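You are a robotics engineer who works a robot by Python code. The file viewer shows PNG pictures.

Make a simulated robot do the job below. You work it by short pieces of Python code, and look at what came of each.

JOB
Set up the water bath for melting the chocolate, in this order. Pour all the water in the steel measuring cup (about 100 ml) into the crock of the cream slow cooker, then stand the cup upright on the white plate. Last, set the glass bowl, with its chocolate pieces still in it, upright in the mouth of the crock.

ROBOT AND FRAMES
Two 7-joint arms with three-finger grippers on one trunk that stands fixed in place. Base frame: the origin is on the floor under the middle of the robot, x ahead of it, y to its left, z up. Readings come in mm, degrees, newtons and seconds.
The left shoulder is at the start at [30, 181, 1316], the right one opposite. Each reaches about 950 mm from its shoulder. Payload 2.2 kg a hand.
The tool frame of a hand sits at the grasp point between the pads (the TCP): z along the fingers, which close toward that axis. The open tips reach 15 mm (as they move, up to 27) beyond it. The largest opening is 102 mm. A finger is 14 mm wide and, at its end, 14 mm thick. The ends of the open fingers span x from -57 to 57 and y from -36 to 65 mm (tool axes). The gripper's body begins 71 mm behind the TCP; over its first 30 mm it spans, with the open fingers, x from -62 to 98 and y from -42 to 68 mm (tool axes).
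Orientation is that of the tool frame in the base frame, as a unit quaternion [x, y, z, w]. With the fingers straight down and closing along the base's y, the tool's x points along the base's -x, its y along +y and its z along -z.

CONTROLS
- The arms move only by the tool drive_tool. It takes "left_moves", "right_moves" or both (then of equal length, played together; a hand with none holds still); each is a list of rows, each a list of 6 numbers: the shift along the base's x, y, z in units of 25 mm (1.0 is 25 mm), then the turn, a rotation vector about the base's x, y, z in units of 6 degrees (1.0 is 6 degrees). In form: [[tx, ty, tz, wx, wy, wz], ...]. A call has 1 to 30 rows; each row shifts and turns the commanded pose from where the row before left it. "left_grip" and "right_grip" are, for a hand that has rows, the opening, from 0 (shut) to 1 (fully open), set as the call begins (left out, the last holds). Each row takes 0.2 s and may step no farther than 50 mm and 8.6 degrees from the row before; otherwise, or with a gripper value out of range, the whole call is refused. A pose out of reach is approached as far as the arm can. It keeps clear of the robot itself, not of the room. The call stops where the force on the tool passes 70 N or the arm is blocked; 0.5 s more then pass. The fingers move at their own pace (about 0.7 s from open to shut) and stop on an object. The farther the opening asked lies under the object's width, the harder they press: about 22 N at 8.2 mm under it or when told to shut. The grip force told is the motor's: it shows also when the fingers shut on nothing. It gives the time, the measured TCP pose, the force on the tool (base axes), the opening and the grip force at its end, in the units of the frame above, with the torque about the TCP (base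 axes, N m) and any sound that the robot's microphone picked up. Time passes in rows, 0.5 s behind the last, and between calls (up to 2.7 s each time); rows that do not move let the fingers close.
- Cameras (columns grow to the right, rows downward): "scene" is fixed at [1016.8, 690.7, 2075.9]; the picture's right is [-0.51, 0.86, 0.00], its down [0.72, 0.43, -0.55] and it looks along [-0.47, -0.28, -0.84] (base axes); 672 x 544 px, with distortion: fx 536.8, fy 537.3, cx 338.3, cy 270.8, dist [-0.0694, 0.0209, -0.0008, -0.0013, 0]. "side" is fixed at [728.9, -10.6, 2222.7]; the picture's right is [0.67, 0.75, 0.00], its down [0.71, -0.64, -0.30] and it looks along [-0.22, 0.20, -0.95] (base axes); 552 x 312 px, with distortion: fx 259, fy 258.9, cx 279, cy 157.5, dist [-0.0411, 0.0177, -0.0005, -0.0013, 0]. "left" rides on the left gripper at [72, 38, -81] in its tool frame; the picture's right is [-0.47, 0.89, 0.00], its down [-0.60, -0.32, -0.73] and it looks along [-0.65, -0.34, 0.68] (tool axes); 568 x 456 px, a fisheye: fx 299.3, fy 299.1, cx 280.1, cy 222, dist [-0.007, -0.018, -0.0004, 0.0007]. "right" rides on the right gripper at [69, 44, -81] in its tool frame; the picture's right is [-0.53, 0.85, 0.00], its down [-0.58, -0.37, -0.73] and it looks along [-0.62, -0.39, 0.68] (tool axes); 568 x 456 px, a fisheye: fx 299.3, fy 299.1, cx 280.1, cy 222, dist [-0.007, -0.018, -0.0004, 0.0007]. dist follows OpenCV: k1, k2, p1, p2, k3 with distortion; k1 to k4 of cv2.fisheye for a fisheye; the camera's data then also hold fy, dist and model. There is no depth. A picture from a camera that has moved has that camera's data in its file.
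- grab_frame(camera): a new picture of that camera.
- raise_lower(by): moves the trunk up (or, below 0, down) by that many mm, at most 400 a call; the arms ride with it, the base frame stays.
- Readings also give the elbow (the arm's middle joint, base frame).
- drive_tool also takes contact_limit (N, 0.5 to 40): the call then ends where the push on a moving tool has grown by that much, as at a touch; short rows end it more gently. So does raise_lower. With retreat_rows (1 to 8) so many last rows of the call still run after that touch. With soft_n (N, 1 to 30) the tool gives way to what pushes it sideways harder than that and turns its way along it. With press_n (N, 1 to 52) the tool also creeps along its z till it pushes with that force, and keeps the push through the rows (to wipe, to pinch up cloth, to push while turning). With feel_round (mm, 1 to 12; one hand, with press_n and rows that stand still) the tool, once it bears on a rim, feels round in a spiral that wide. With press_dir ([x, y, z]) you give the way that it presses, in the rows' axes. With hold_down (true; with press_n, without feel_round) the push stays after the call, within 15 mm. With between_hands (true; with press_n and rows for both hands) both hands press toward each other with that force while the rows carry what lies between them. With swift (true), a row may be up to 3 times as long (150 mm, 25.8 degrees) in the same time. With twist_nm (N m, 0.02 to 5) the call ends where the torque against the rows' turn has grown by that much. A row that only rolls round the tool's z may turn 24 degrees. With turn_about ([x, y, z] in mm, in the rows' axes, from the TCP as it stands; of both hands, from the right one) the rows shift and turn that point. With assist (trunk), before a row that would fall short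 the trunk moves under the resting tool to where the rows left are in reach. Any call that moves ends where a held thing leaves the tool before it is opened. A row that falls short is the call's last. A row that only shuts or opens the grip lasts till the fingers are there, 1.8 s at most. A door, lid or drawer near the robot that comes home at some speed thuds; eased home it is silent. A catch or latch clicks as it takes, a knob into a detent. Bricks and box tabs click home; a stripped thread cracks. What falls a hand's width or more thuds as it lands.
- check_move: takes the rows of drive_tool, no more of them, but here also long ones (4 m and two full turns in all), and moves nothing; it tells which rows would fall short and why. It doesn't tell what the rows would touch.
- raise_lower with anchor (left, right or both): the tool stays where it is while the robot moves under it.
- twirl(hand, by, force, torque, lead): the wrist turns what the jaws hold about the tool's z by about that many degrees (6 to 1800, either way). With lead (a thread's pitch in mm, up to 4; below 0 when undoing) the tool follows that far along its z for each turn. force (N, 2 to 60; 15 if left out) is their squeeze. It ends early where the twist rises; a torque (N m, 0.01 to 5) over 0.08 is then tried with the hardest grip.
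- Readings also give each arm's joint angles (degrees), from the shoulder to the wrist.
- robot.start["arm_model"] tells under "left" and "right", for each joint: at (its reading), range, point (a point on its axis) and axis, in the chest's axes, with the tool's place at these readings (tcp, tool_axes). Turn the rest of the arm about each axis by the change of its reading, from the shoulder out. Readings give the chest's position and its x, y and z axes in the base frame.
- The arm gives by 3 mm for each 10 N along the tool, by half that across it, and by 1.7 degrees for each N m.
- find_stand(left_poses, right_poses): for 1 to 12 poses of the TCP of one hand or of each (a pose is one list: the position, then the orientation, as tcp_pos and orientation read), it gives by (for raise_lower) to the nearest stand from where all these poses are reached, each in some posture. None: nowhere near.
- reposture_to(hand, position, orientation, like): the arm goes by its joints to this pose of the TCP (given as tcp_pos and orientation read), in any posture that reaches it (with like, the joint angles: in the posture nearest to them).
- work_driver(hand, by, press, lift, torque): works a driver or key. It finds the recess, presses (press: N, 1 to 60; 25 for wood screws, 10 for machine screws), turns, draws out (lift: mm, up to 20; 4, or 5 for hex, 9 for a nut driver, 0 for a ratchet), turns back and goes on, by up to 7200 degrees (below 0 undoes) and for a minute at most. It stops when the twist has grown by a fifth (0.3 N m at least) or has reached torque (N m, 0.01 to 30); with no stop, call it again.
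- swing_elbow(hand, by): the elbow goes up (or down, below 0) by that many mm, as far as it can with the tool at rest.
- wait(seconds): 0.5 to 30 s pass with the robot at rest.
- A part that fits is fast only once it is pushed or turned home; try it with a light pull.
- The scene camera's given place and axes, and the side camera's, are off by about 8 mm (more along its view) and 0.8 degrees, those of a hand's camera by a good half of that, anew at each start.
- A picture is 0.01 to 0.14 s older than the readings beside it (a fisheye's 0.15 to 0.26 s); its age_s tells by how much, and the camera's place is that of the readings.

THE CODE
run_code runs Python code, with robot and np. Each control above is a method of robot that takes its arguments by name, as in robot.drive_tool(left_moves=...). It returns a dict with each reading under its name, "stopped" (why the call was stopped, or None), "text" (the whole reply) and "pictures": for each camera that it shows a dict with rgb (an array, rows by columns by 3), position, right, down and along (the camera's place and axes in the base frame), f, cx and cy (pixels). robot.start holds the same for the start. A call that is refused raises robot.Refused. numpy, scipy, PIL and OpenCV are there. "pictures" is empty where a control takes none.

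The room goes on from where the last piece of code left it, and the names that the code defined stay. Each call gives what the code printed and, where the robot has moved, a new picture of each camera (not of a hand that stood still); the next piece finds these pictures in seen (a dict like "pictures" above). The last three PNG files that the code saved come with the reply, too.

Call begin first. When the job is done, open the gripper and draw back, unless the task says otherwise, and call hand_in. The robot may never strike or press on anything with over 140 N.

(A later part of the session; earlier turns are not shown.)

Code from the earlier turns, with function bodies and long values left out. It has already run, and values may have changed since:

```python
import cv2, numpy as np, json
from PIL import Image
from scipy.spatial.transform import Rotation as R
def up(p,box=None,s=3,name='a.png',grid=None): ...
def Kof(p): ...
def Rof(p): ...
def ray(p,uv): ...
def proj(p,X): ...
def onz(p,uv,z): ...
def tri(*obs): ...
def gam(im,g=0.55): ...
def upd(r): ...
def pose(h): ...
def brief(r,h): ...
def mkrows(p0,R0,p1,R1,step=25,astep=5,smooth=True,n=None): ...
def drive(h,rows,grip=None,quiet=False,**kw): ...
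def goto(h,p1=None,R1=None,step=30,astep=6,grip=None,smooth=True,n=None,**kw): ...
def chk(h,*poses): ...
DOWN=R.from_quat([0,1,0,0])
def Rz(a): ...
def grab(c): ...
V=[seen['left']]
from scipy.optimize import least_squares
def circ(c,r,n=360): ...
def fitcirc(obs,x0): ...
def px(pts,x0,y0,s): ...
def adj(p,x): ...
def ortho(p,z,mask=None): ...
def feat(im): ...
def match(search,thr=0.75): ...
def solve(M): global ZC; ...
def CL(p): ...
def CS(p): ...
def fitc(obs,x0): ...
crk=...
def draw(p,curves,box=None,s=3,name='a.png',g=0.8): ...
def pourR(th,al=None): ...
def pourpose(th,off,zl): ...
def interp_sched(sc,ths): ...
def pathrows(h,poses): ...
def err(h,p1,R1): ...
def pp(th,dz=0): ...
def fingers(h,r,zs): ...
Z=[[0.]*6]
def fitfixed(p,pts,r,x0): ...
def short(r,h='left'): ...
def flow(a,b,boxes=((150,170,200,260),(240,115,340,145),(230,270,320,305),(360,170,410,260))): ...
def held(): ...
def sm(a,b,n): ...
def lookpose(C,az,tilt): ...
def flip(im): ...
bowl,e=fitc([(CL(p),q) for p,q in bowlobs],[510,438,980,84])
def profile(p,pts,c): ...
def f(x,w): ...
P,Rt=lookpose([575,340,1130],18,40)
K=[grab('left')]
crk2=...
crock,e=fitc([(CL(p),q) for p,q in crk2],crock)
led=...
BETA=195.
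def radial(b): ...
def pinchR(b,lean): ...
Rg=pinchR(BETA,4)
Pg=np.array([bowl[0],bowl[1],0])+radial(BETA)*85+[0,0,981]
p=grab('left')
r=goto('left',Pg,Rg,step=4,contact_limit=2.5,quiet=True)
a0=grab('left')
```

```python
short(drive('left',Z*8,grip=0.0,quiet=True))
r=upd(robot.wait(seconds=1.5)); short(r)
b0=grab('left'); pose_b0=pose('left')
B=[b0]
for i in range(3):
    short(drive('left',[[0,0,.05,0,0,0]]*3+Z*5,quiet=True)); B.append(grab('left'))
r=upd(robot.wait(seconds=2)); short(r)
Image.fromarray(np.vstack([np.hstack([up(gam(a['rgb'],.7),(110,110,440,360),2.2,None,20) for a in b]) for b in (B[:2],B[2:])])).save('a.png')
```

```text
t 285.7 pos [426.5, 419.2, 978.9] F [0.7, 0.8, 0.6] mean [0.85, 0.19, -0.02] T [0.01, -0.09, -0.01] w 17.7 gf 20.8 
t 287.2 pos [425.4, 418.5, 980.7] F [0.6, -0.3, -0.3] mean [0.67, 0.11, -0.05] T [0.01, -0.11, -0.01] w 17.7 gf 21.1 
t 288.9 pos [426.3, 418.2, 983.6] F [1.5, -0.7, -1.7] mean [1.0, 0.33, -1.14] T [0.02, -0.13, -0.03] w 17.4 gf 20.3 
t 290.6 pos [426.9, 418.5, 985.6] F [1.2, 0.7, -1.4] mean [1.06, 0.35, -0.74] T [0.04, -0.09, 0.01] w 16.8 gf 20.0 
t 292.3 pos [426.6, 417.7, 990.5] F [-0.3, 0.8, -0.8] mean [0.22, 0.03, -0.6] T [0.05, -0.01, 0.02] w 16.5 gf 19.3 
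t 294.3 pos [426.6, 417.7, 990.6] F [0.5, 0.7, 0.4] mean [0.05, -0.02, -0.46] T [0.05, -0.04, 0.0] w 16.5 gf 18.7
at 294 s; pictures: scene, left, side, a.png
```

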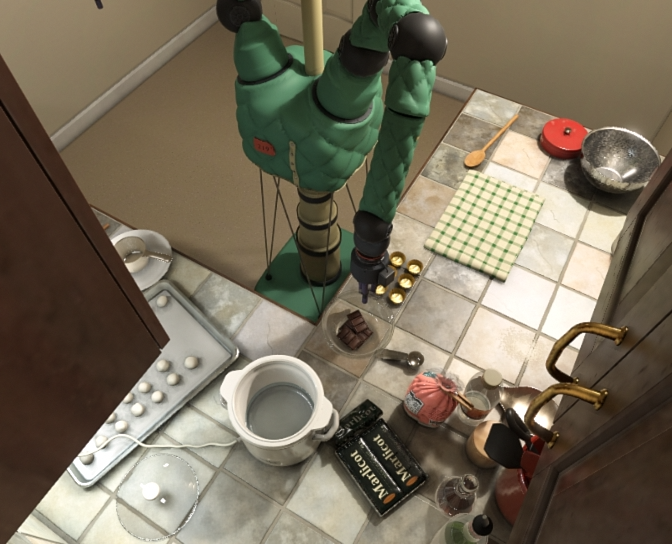

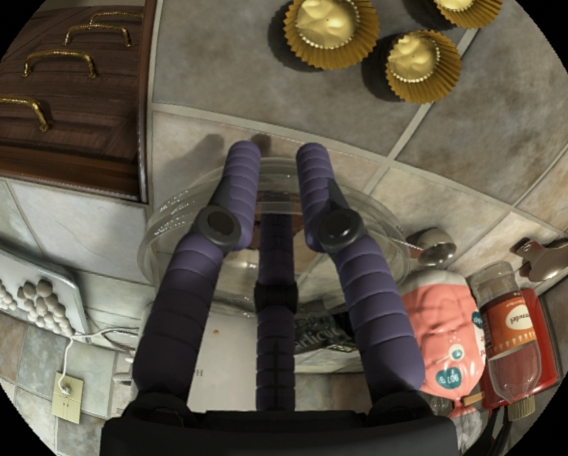

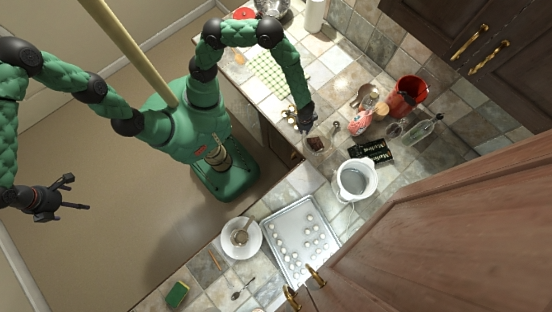

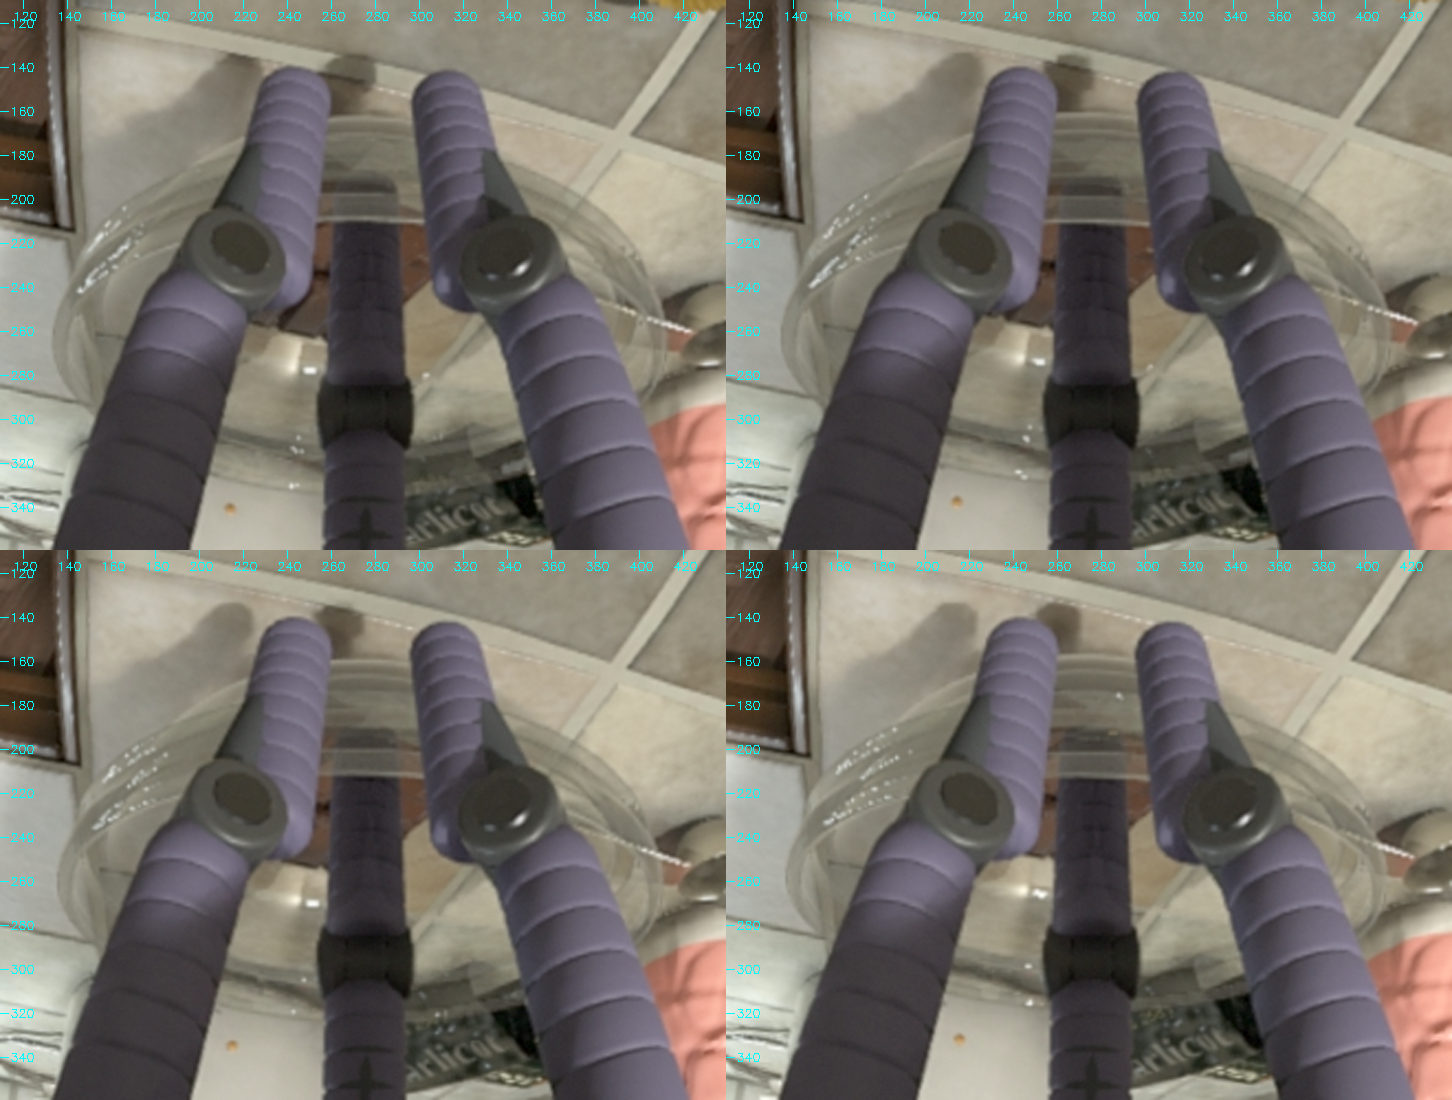

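```python
short(drive('left',[[0,0,-.05,0,0,0]]*8+Z*4,quiet=True,contact_limit=4))
short(drive('left',Z*5,grip=0.22,quiet=True))
short(drive('left',Z*5,grip=0.38,quiet=True))
short(goto('left',pose('left')[0]+[-3,-1,45],n=10,quiet=True,contact_limit=3))
goto('left',[405,420,1100],Rz(25)*DOWN,grip=1.0,step=25)
VB=[grab('left')]
draw(CL(VB[0]),[circ(bowl,84,90)],(130,50,430,330),4,'a.png')
```

```text
t 296.9 pos [426.2, 416.7, 983.0] F [-1.9, -0.5, 1.7] mean [-2.34, -0.13, 1.77] T [0.07, -0.19, 0.07] w 16.7 gf 19.5 
t 298.1 pos [426.2, 417.6, 980.8] F [-0.1, 0.4, -0.9] mean [-0.71, -0.42, 0.73] T [-0.02, 0.0, 0.0] w 19.9 gf 0.1 
t 299.7 pos [425.9, 418.1, 980.7] F [0.4, 0.0, -0.6] mean [0.04, 0.0, 0.13] T [-0.02, -0.01, -0.02] w 37.0 gf 0.0 
t 302.4 pos [424.1, 416.2, 1026.2] F [0.3, 0.2, 0.0] mean None T [0.02, -0.01, 0.0] w 37.0 gf 0.0 
left t 304.0 pos [404.3, 420.3, 1099.6] q [-0.219, 0.976, -0.001, -0.001] F [-0.3, 0.0, 0.0] T [-0.02, -0.02, 0.0] w 99.7 gf 0.1 
   J [30.3, 5.9, 30.0, 98.9, -28.3, 38.4, 16.2] elb [165.8, 365.6, 1583.1] chest [2.7, 0.7, 1311.3] stopped None
at 304 s; pictures: scene, left, side, a.png
```

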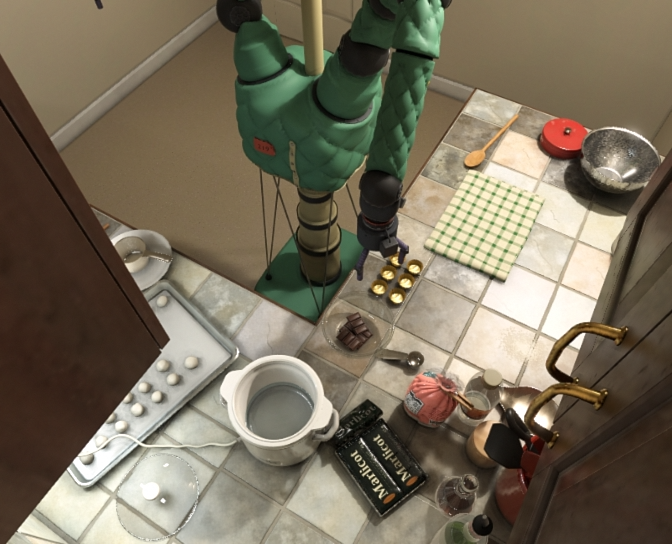

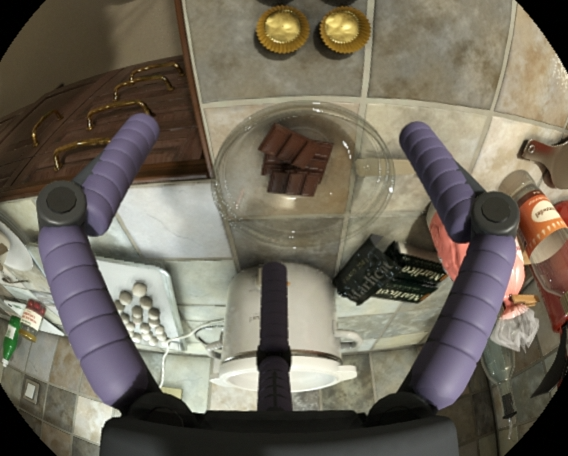

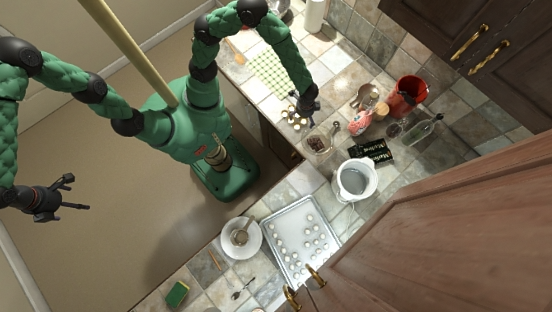

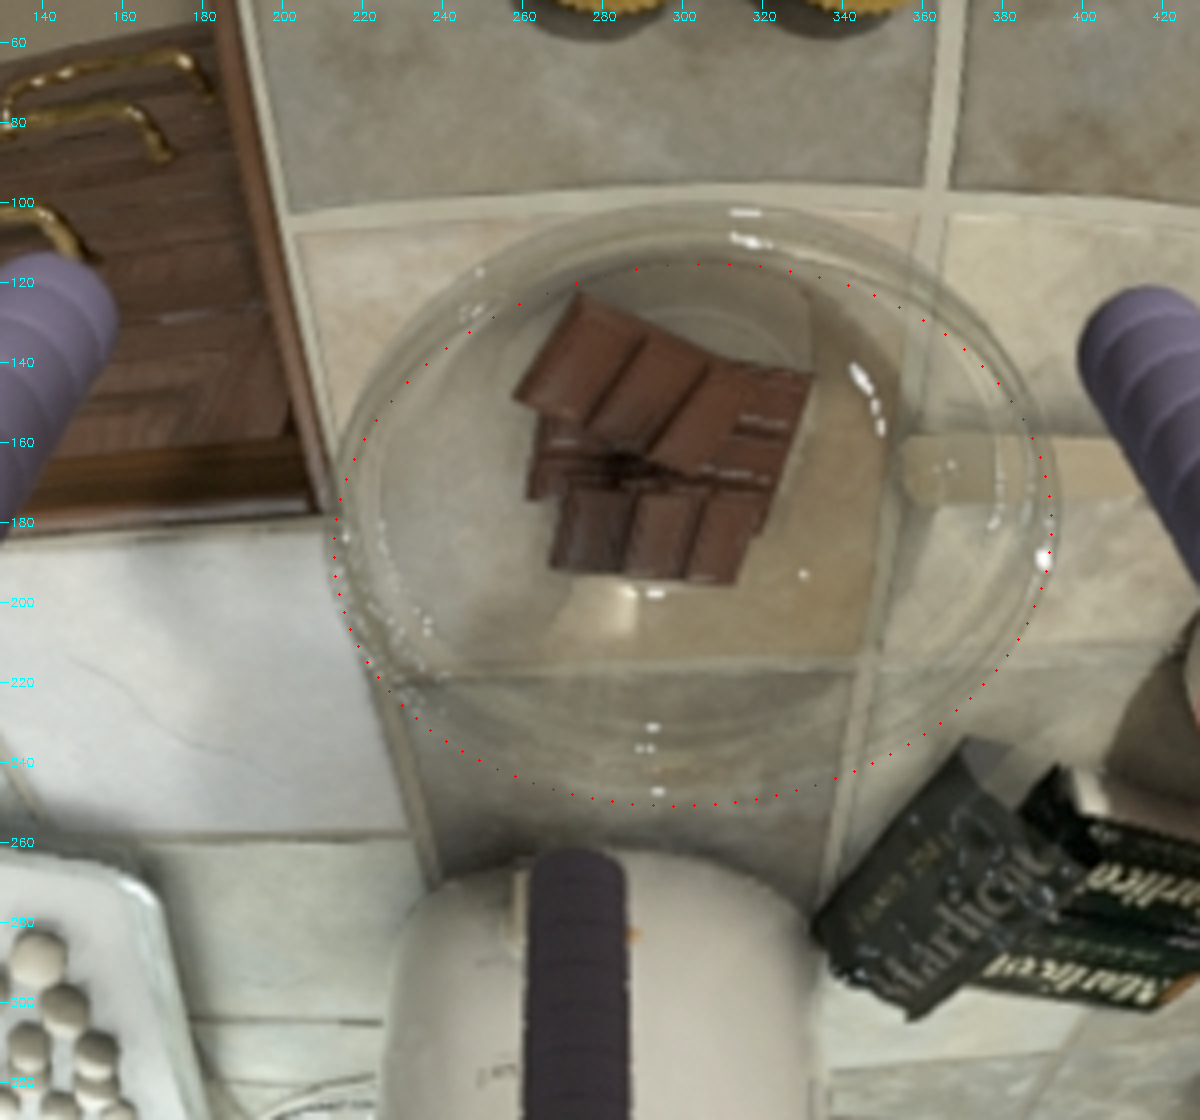

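```python
def fitxy(obs,c0):
    def f(x):
        out=[]; C=circ([x[0],x[1],c0[2]],c0[3],720)
        for p,pts in obs:
            U=proj(p,C)
            for q in pts:
                d=np.linalg.norm(U-q,axis=1); i=d.argmin(); t=U[(i+1)%720]-U[i-1]; t/=np.linalg.norm(t)
                out.append(t[0]*(q[1]-U[i,1])-t[1]*(q[0]-U[i,0]))
        return out
    s=least_squares(f,c0[:2],diff_step=1e-4); return np.r_[s.x,c0[2:]],np.round(s.fun,1)
bowl2,e=fitxy([(CL(VB[0]),px([(324,530),(1060,520),(690,802),(400,700),(960,700),(720,236)],130,50,4))],bowl); print(bowl2,e)
BETA=225.; LEAN=27.
Rg=pinchR(BETA,LEAN); dz=Rg.apply([0,0,1])
Pg=np.array([bowl2[0],bowl2[1],972.4])+radial(BETA)*88.7
Pc=np.array([crock[0],crock[1],1081+30.])+radial(BETA)*88.7
print(Pg,Pc)
chk('left',(Pg-dz*60,Rg),(Pg,Rg),(Pg+[0,0,100],Rg),(Pg+[0,0,200],Rg),(Pc+[0,0,60],Rg),(Pc-[0,0,20],Rg))
goto('left',Pg-dz*70+[0,0,20],Rg,step=20,astep=4,grip=0.38)
goto('left',Pg-dz*45,Rg,step=15)
p=grab('left')
draw(CL(p),[circ(bowl2,84,90)],(60,50,500,380),3,'a.png')
```

```text
[505.282 439.368 974.664  85.134] [ 0.1  0.3  0.9  0.1 -0.3  0.3]
[442.562 376.647 972.4  ] [ 718.081  344.826 1111.   ]
every row is in reach
left t 308.6 pos [420.6, 354.7, 1057.3] q [-0.589, 0.774, 0.032, 0.231] F [-0.6, 0.2, -0.9] T [0.01, 0.03, 0.03] w 36.9 gf 0.0 
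   J [19.4, -26.9, 84.6, 84.6, -84.1, 28.0, 126.2] elb [118.4, 292.0, 1521.9] chest [2.5, 0.3, 1312.9] stopped None
left t 310.1 pos [428.7, 360.5, 1011.0] q [-0.593, 0.771, 0.033, 0.23] F [-0.5, -0.2, -0.3] T [0.02, 0.03, -0.01] w 36.9 gf 0.1 
   J [22.3, -17.5, 84.5, 80.2, -96.0, 26.5, 137.5] elb [155.2, 300.4, 1499.0] chest [2.5, -0.0, 1310.6] stopped None
at 310 s; pictures: scene, left, side, a.png
```

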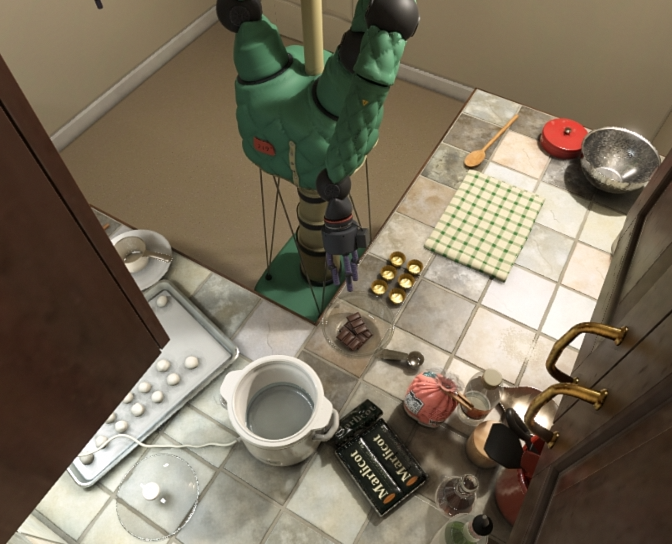

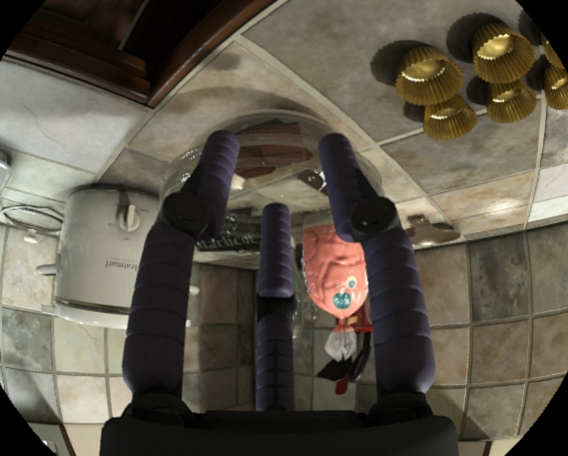

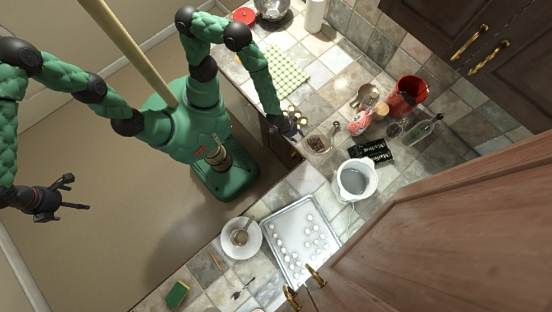

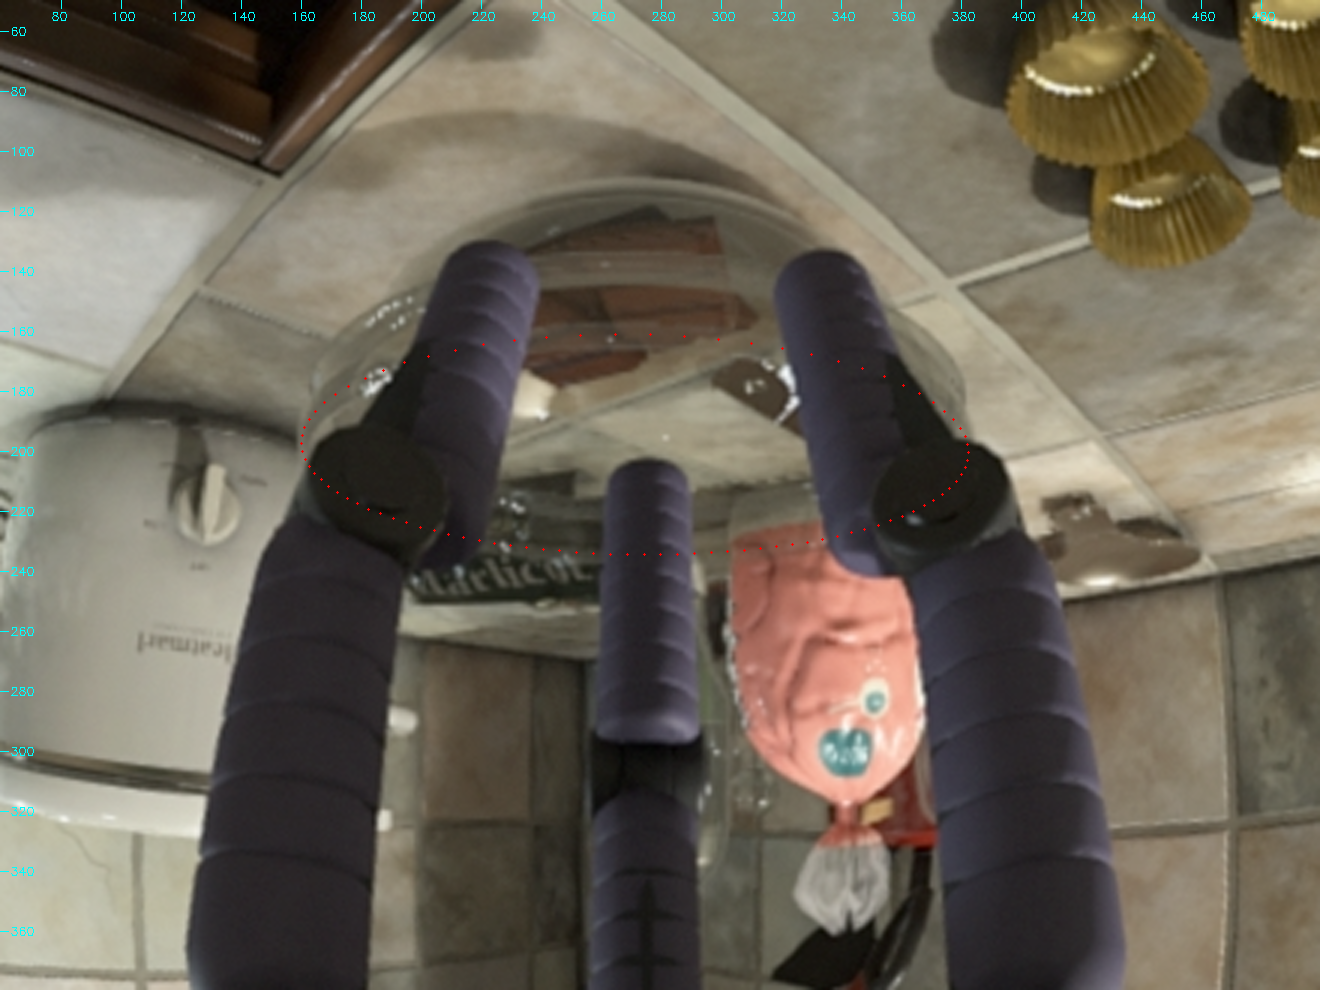

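```python
r=goto('left',Pg-dz*15,Rg,step=8,contact_limit=2.5,quiet=True); short(r)
if not r['stopped']:
    r=goto('left',Pg,Rg,step=4,contact_limit=2.5,quiet=True); short(r); print(err('left',Pg,Rg))
a0=grab('left')
if not r['stopped']:
    for g in (0.24,0.18,0.14):
        short(drive('left',Z*5,grip=g,quiet=True))
    short(drive('left',Z*8,grip=0.0,quiet=True))
    r=upd(robot.wait(seconds=1.5)); short(r)
    b0=grab('left'); pose_b0=pose('left')
    B=[a0,b0]
    for i in range(2):
        short(drive('left',[[0,0,.05,0,0,0]]*3+Z*5,quiet=True)); B.append(grab('left'))
    r=upd(robot.wait(seconds=2)); short(r); brief(r,'left')
    Image.fromarray(np.vstack([np.hstack([up(gam(a['rgb'],.6),(110,110,440,340),2.2,None,20) for a in b]) for b in (B[:2],B[2:])])).save('a.png')
```

```text
t 312.0 pos [437.7, 372.9, 986.5] F [-0.3, 0.8, -0.2] mean None T [0.02, -0.03, -0.02] w 36.9 gf 0.2 
t 313.6 pos [442.1, 377.2, 972.1] F [-0.5, 0.3, 0.2] mean None T [-0.03, 0.01, -0.02] w 36.9 gf 0.1 
(array([-0.5,  0.6, -0.3]), array([-0. , -0.1, -0.3]))
t 315.1 pos [442.0, 375.3, 971.0] F [-0.5, -0.1, 0.1] mean [0.03, -0.2, -0.18] T [0.01, -0.01, 0.0] w 22.8 gf 0.0 
t 316.7 pos [442.2, 377.6, 971.4] F [0.5, -0.3, 0.6] mean [0.64, 0.2, -0.26] T [-0.01, 0.04, -0.07] w 18.4 gf 4.1 
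t 318.5 pos [442.2, 377.4, 970.9] F [-0.9, -0.7, 0.6] mean [0.12, -0.39, 0.11] T [-0.16, 0.18, -0.02] w 17.4 gf 13.4 
t 321.0 pos [442.8, 377.3, 969.8] F [0.3, 0.4, 0.2] mean [0.0, -0.06, 0.1] T [-0.22, 0.22, -0.03] w 17.0 gf 21.0 
t 322.5 pos [442.9, 377.3, 969.9] F [0.4, -0.3, -0.1] mean [0.02, -0.03, 0.0] T [-0.18, 0.24, 0.03] w 17.0 gf 20.8 
t 324.1 pos [443.5, 376.5, 975.0] F [0.4, 0.5, -3.7] mean [0.01, -0.08, -3.32] T [-0.21, 0.22, -0.03] w 17.0 gf 20.8 
t 325.8 pos [444.1, 376.7, 979.7] F [-0.3, -0.4, -3.2] mean [0.15, 0.11, -3.3] T [-0.2, 0.2, -0.02] w 17.0 gf 20.6 
t 327.8 pos [444.0, 376.7, 979.7] F [-0.6, -0.1, -4.0] mean [0.05, 0.11, -3.49] T [-0.14, 0.22, 0.03] w 17.0 gf 20.9 
left t 327.8 pos [444.0, 376.7, 979.7] q [-0.59, 0.773, 0.027, 0.232] F [-0.6, -0.1, -4.0] T [-0.14, 0.22, 0.03] w 17.0 gf 20.9 
   J [25.4, -9.3, 84.0, 73.9, -102.9, 24.3, 141.7] elb [174.5, 312.5, 1477.1] chest [1.4, 0.1, 1311.9] stopped None
at 328 s; pictures: scene, left, side, a.png
```

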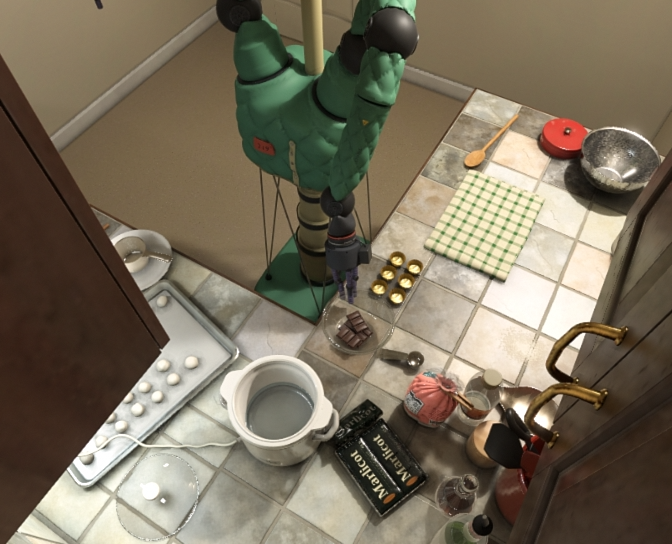

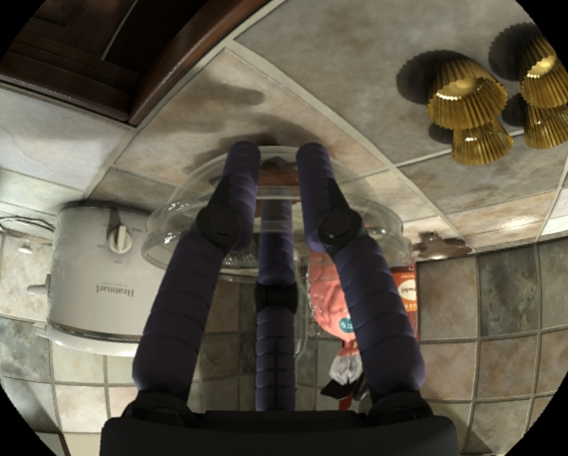

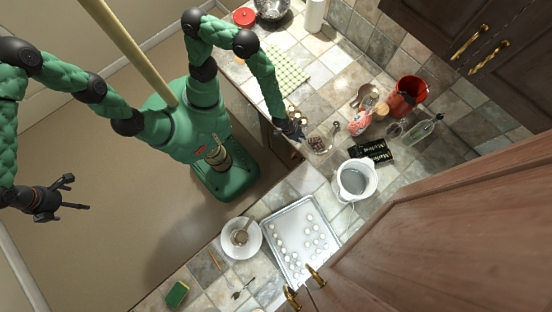

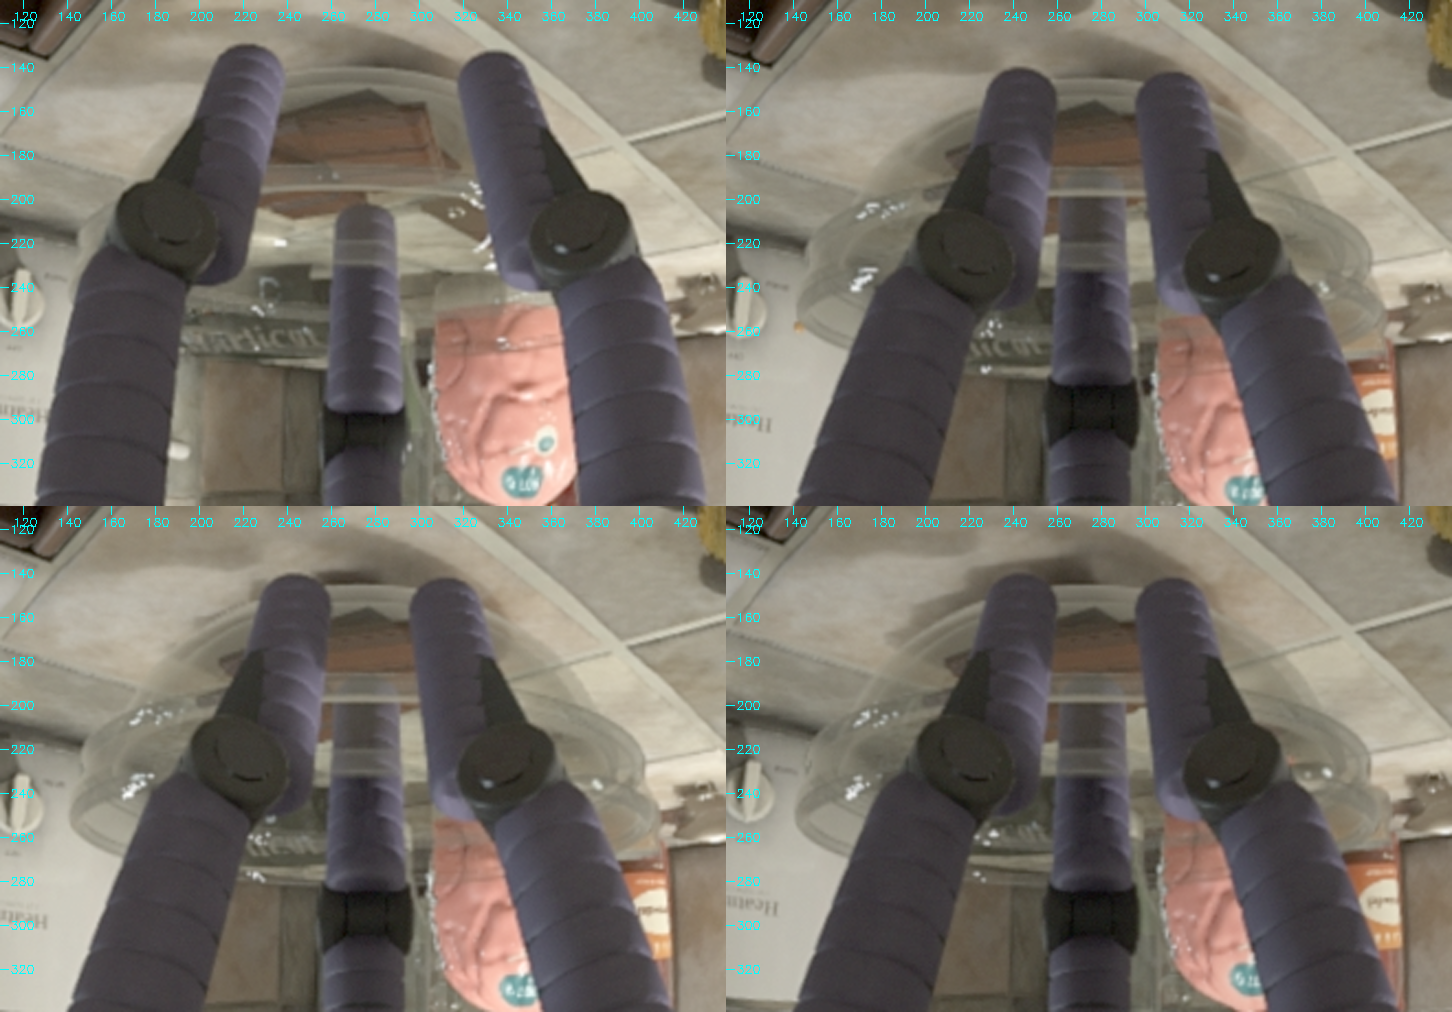

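```python
h0=grab('left')
short(upd(robot.wait(seconds=6))); h1=grab('left')
short(goto('left',pose('left')[0]+[0,0,15],n=6,quiet=True)); short(upd(robot.wait(seconds=2))); h2=grab('left')
short(goto('left',pose('left')[0]+[0,0,20],n=8,quiet=True)); short(upd(robot.wait(seconds=2))); h3=grab('left')
Image.fromarray(np.vstack([np.hstack([up(gam(a['rgb'],.6),(110,110,440,340),2.2,None,20) for a in b]) for b in ((h0,h1),(h2,h3))])).save('a.png')
up(gam(h3['rgb'],.6),(125,130,425,310),5,'b.png',10)
up(gam(grab('scene')['rgb'],.8),(300,270,420,380),8,'c.png',10)
```

```text
t 333.8 pos [444.0, 376.7, 979.7] F [-0.2, -0.1, -2.9] mean [-0.09, -0.12, -3.33] T [-0.22, 0.21, -0.01] w 16.3 gf 20.8 
t 335.3 pos [443.5, 377.2, 994.0] F [-1.1, -0.8, -2.2] mean None T [-0.19, 0.21, -0.02] w 16.8 gf 20.9 
t 337.3 pos [443.3, 377.1, 994.3] F [0.8, 0.4, -3.7] mean [0.02, 0.05, -3.32] T [-0.21, 0.2, -0.05] w 16.6 gf 20.1 
t 340.1 pos [441.9, 375.6, 1014.3] F [-0.4, -1.1, -4.4] mean None T [-0.2, 0.21, 0.03] w 16.6 gf 20.1 
t 342.1 pos [442.6, 376.5, 1014.8] F [0.2, 0.1, -3.1] mean [0.03, -0.11, -3.32] T [-0.22, 0.2, -0.05] w 16.6 gf 20.4
at 342 s; pictures: scene, left, side, a.png, b.png, c.png
```

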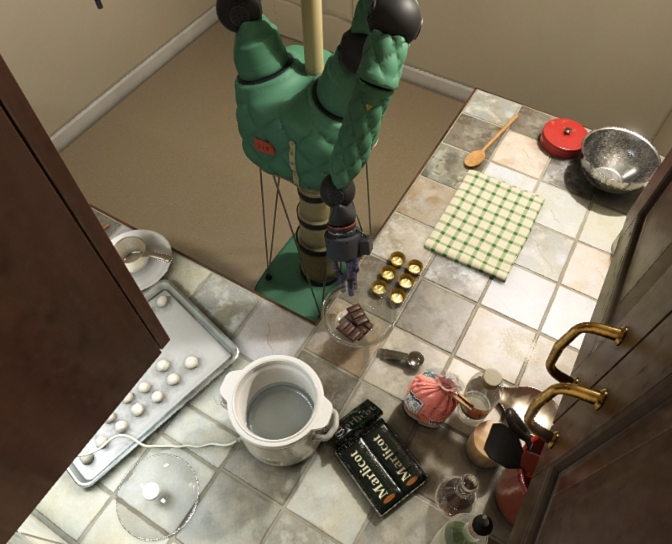

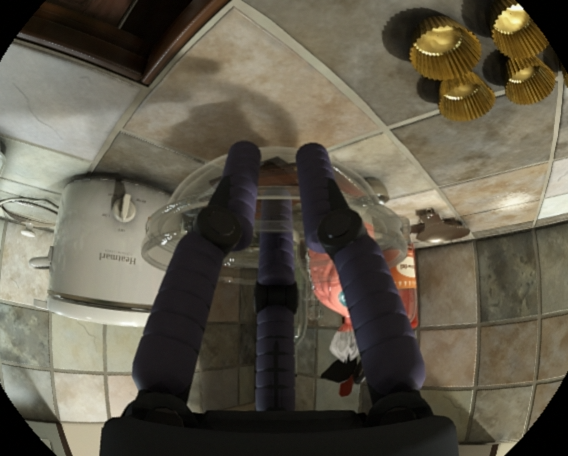

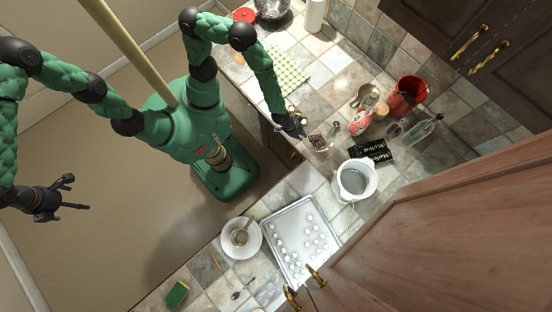

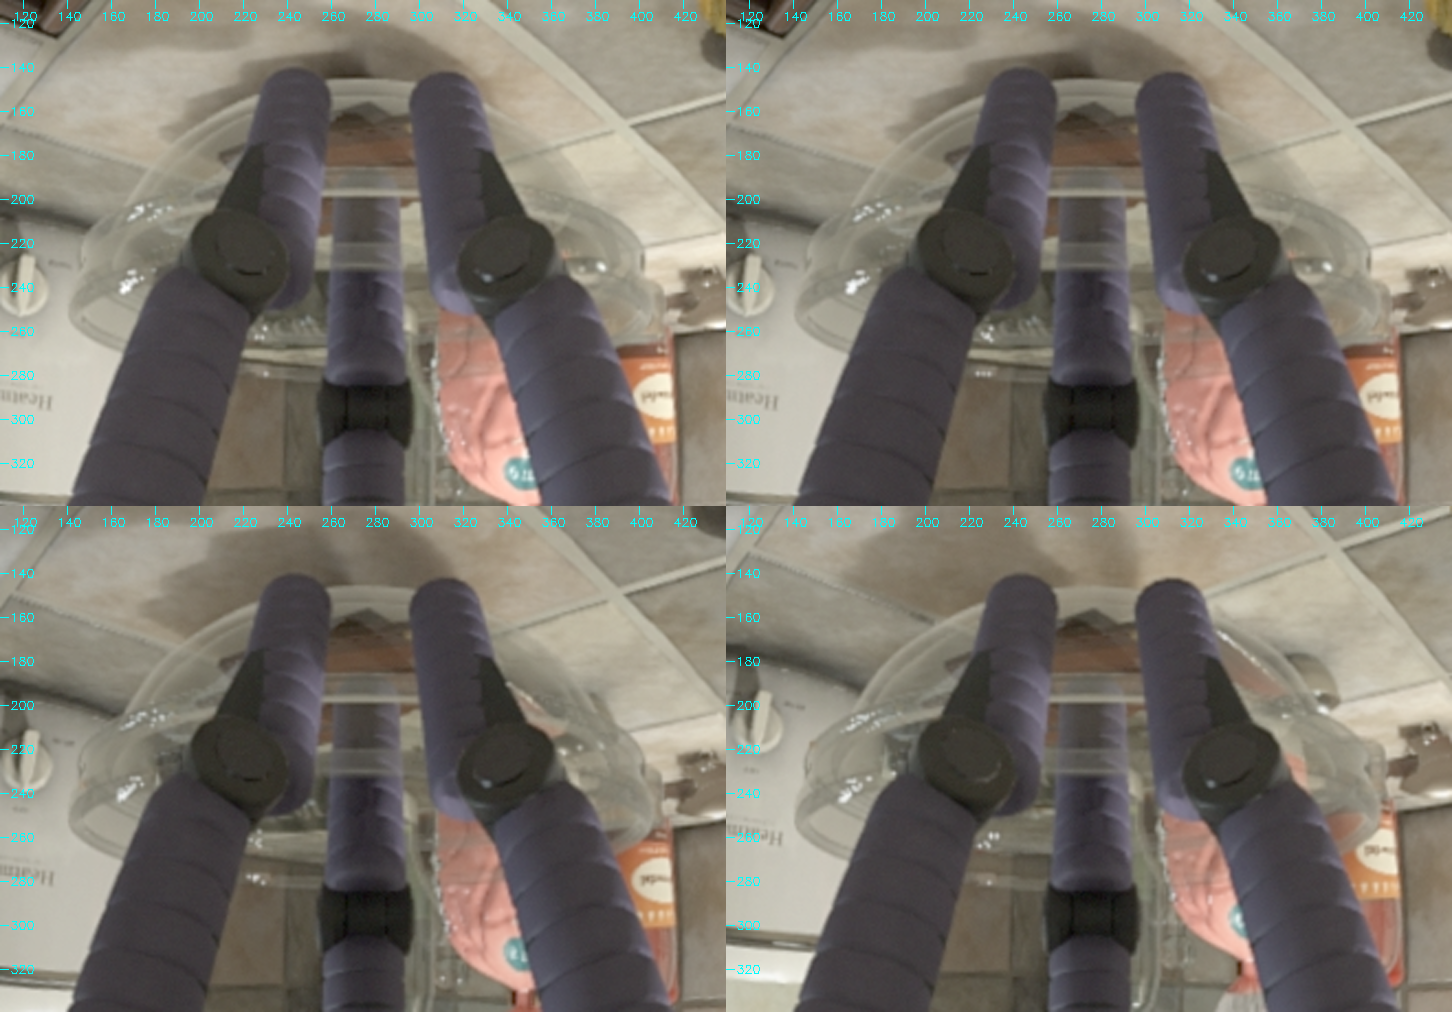

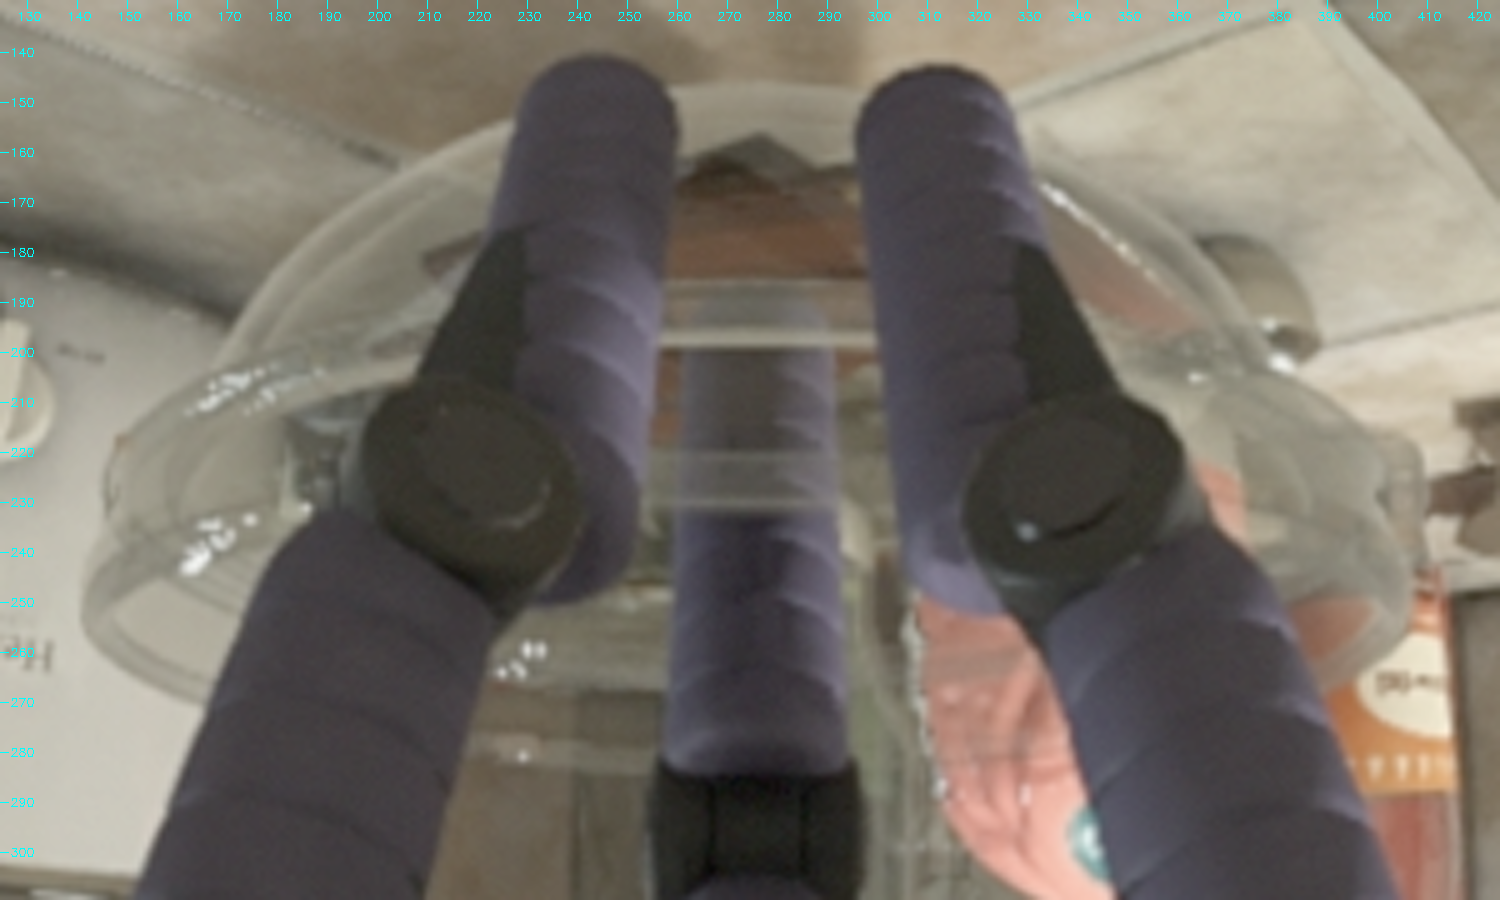

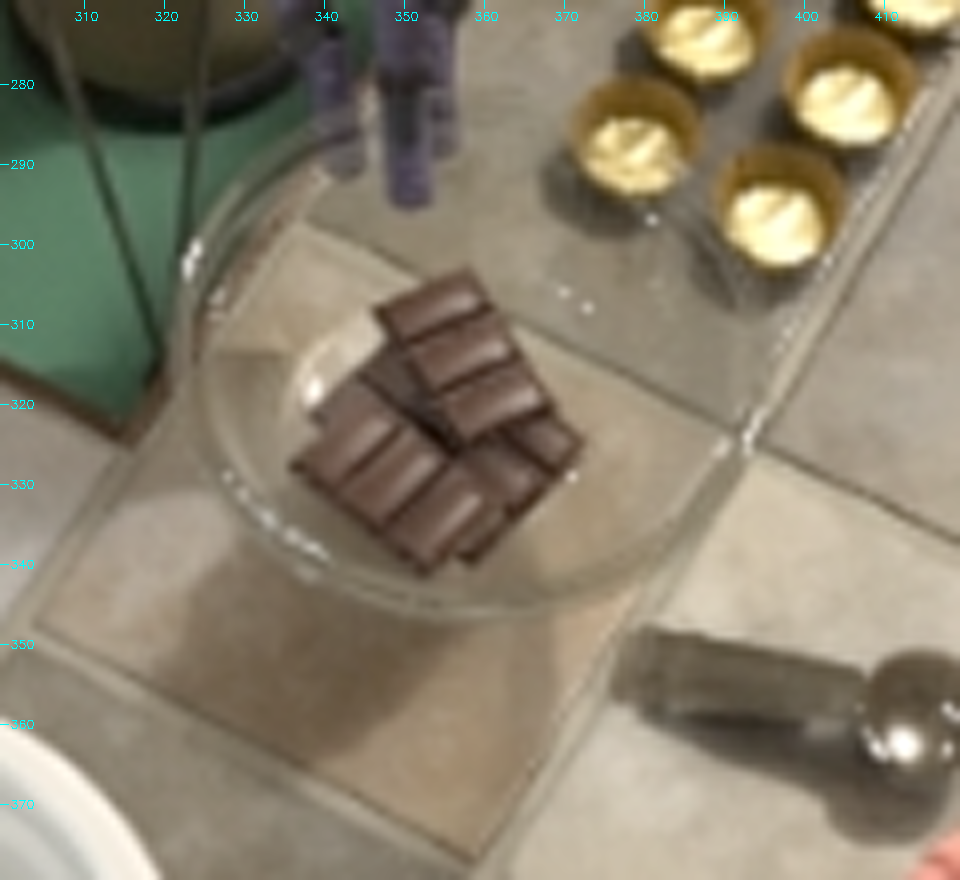

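```python
def circ3(c,Rb,r,h=0,n=360):
    a=np.linspace(0,2*np.pi,n,endpoint=False); return c+Rb.apply(np.c_[r*np.cos(a),r*np.sin(a),np.full(n,h)])
def res(p,C,pts):
    U=proj(p,C); out=[]; n=len(U)
    for q in pts:
        d=np.linalg.norm(U-q,axis=1); i=d.argmin(); t=U[(i+1)%n]-U[i-1]; t/=np.linalg.norm(t)
        out.append(t[0]*(q[1]-U[i,1])-t[1]*(q[0]-U[i,0]))
    return out
sc=grab('scene')
ph=CL(h3); psn=CS(sc)
ptsH=px([(80,620),(130,680),(200,705),(560,775),(930,772),(1408,625),(1335,690)],125,130,5)
ptsN=px([(760,515)],125,130,5)
ptsS=px([(180,370),(300,578),(480,615),(680,545),(290,150)],300,270,8)
def f(x):
    Rb=R.from_rotvec([x[3],x[4],0],degrees=True)
    return np.r_[res(ph,circ3(x[:3],Rb,85,-1,1440),ptsH),res(ph,circ3(x[:3],Rb,81,1,1440),ptsN),0.5*np.array(res(psn,circ3(x[:3],Rb,85,-1,1440),ptsS))]
s=least_squares(f,[505,439,1022,1,-1],x_scale=1,diff_step=None); print(s.x,np.round(s.fun,1))
cb=s.x[:3]; Rb=R.from_rotvec([s.x[3],s.x[4],0],degrees=True)
p0,R0=pose('left'); cb_t=R0.inv().apply(cb-p0); nb_t=R0.inv().apply(Rb.apply([0,0,1])); print(cb-p0,Rb.apply([0,0,1]),cb_t,nb_t)
draw(ph,[circ3(cb,Rb,85,-1,90),circ3(cb,Rb,83.3,-16.5,90),circ3(cb,Rb,36,-62,60)],(125,130,425,310),5,'a.png',g=.6)
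```

```text
[ 504.501  439.093 1025.658    2.616   -4.39 ] [ 0.   0.6 -0.5  0.3 -0.3  0.1  0.2  0.1 -0.5  1.   0.3 -0.2 -0.2]
[61.901 62.593 10.858] [-0.077 -0.046  0.996] [-72.738 -40.846  30.136] [-0.331 -0.173 -0.927]
at 342 s; pictures: a.png
```

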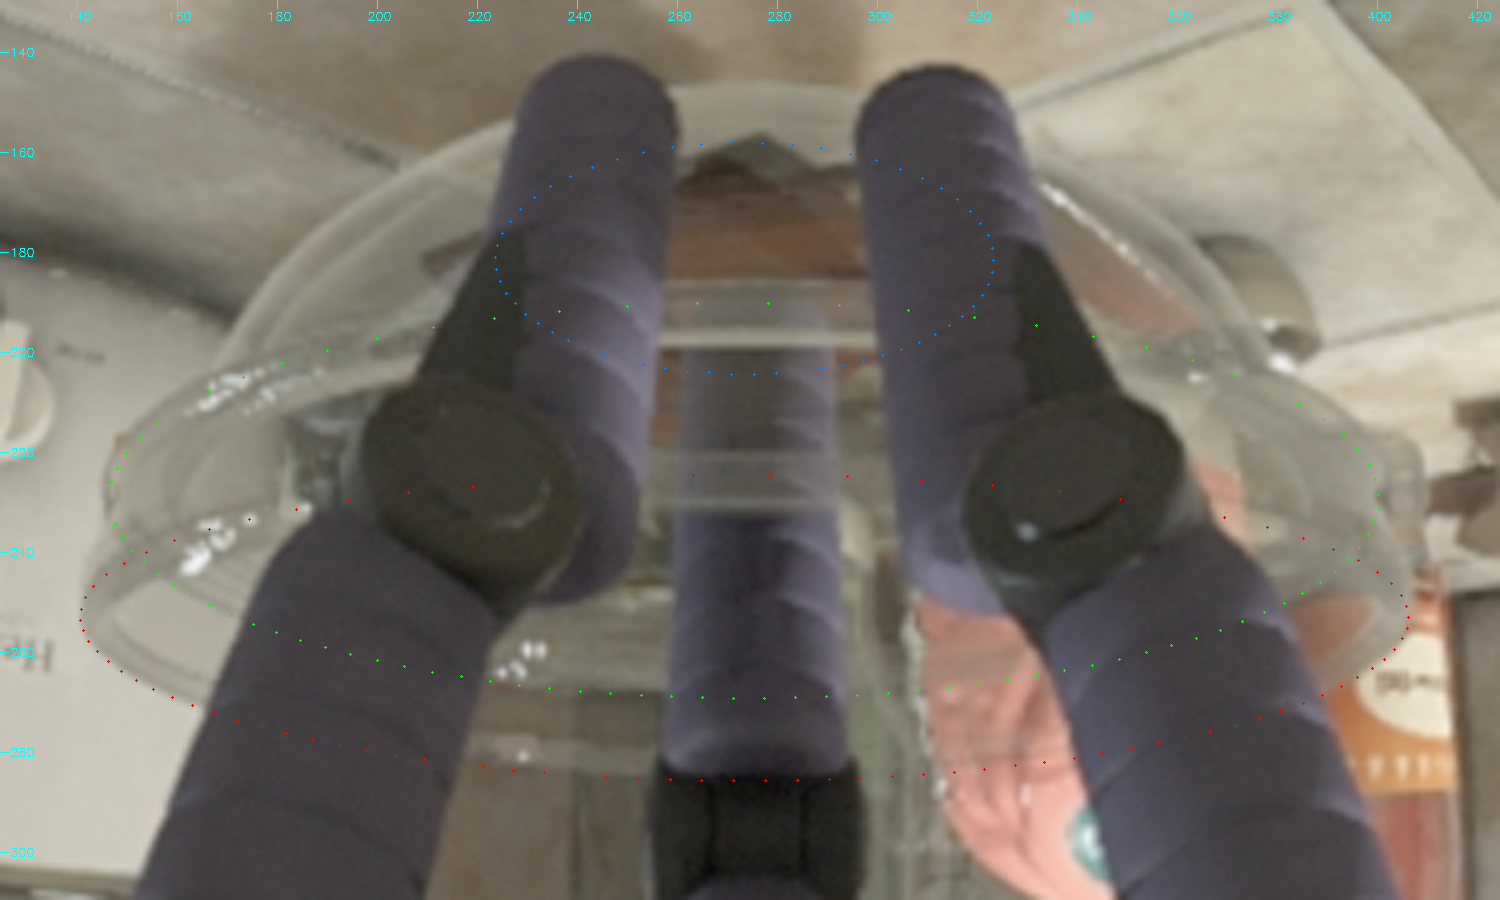

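```python
nb=Rb.apply([0,0,1]); ax=np.cross(nb,[0,0,1]); Rlev=R.from_rotvec(ax/np.linalg.norm(ax)*np.arccos(nb[2]))*R0
def bowlpose(c,tilt=0):
    a=-radial(BETA); Rt=R.from_rotvec(np.cross([0,0,1],a)*tilt,degrees=True)*Rlev
    return np.array(c,float)-Rt.apply(cb_t),Rt
print(bowlpose([504,439,1100],4)[1].apply(nb_t))
chk('left',bowlpose([504,439,1090]),bowlpose([520,430,1180]),bowlpose([crock[0],crock[1],1180]),bowlpose([crock[0],crock[1],1105],4))
short(goto('left',*bowlpose([506,437,1080]),n=14,quiet=True)); k1=grab('left')
short(goto('left',*bowlpose([525,430,1178]),n=18,quiet=True)); k2=grab('left')
r=upd(robot.wait(seconds=1)); short(r)
k3=k2
if r['left_mean force'][2]<-2.8 and abs(r['left_gripper_width']-16.6)<1:
    short(goto('left',*bowlpose([crock[0],crock[1],1178]),n=30,quiet=True)); k3=grab('left')
    r=upd(robot.wait(seconds=1.5)); short(r); brief(r,'left')
Image.fromarray(np.vstack([np.hstack([up(gam(a['rgb'],.6),(110,60,440,320),2.2,None,20) for a in b]) for b in ((h3,k1),(k2,k3))])).save('a.png')
```

```text
[0.049 0.049 0.998]
every row is in reach
t 345.4 pos [444.9, 375.4, 1075.5] F [-0.8, -0.8, -3.4] mean None T [-0.21, 0.21, 0.02] w 16.6 gf 20.0 
t 349.3 pos [462.1, 366.9, 1174.6] F [0.8, -0.2, -2.6] mean None T [-0.19, 0.2, -0.02] w 16.6 gf 20.3 
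t 350.3 pos [462.1, 366.9, 1174.4] F [-0.4, 0.2, -2.7] mean [-0.18, -0.16, -3.29] T [-0.17, 0.2, -0.02] w 16.6 gf 20.3 
t 356.5 pos [717.4, 344.7, 1175.2] F [0.1, 0.7, -3.6] mean None T [-0.21, 0.24, 0.0] w 16.6 gf 20.3 
t 358.0 pos [717.4, 344.9, 1175.4] F [-0.7, -0.2, -2.8] mean [0.07, 0.1, -3.46] T [-0.22, 0.23, 0.0] w 16.6 gf 20.3 
left t 358.0 pos [717.4, 344.9, 1175.4] q [-0.594, 0.781, 0.032, 0.19] F [-0.7, -0.2, -2.8] T [-0.22, 0.23, 0.0] w 16.6 gf 20.3 
   J [6.2, 37.7, 23.1, 52.4, -43.0, 53.1, 87.9] elb [325.5, 282.5, 1498.5] chest [3.6, 0.6, 1313.3] stopped None
at 358 s; pictures: scene, left, side, a.png
```

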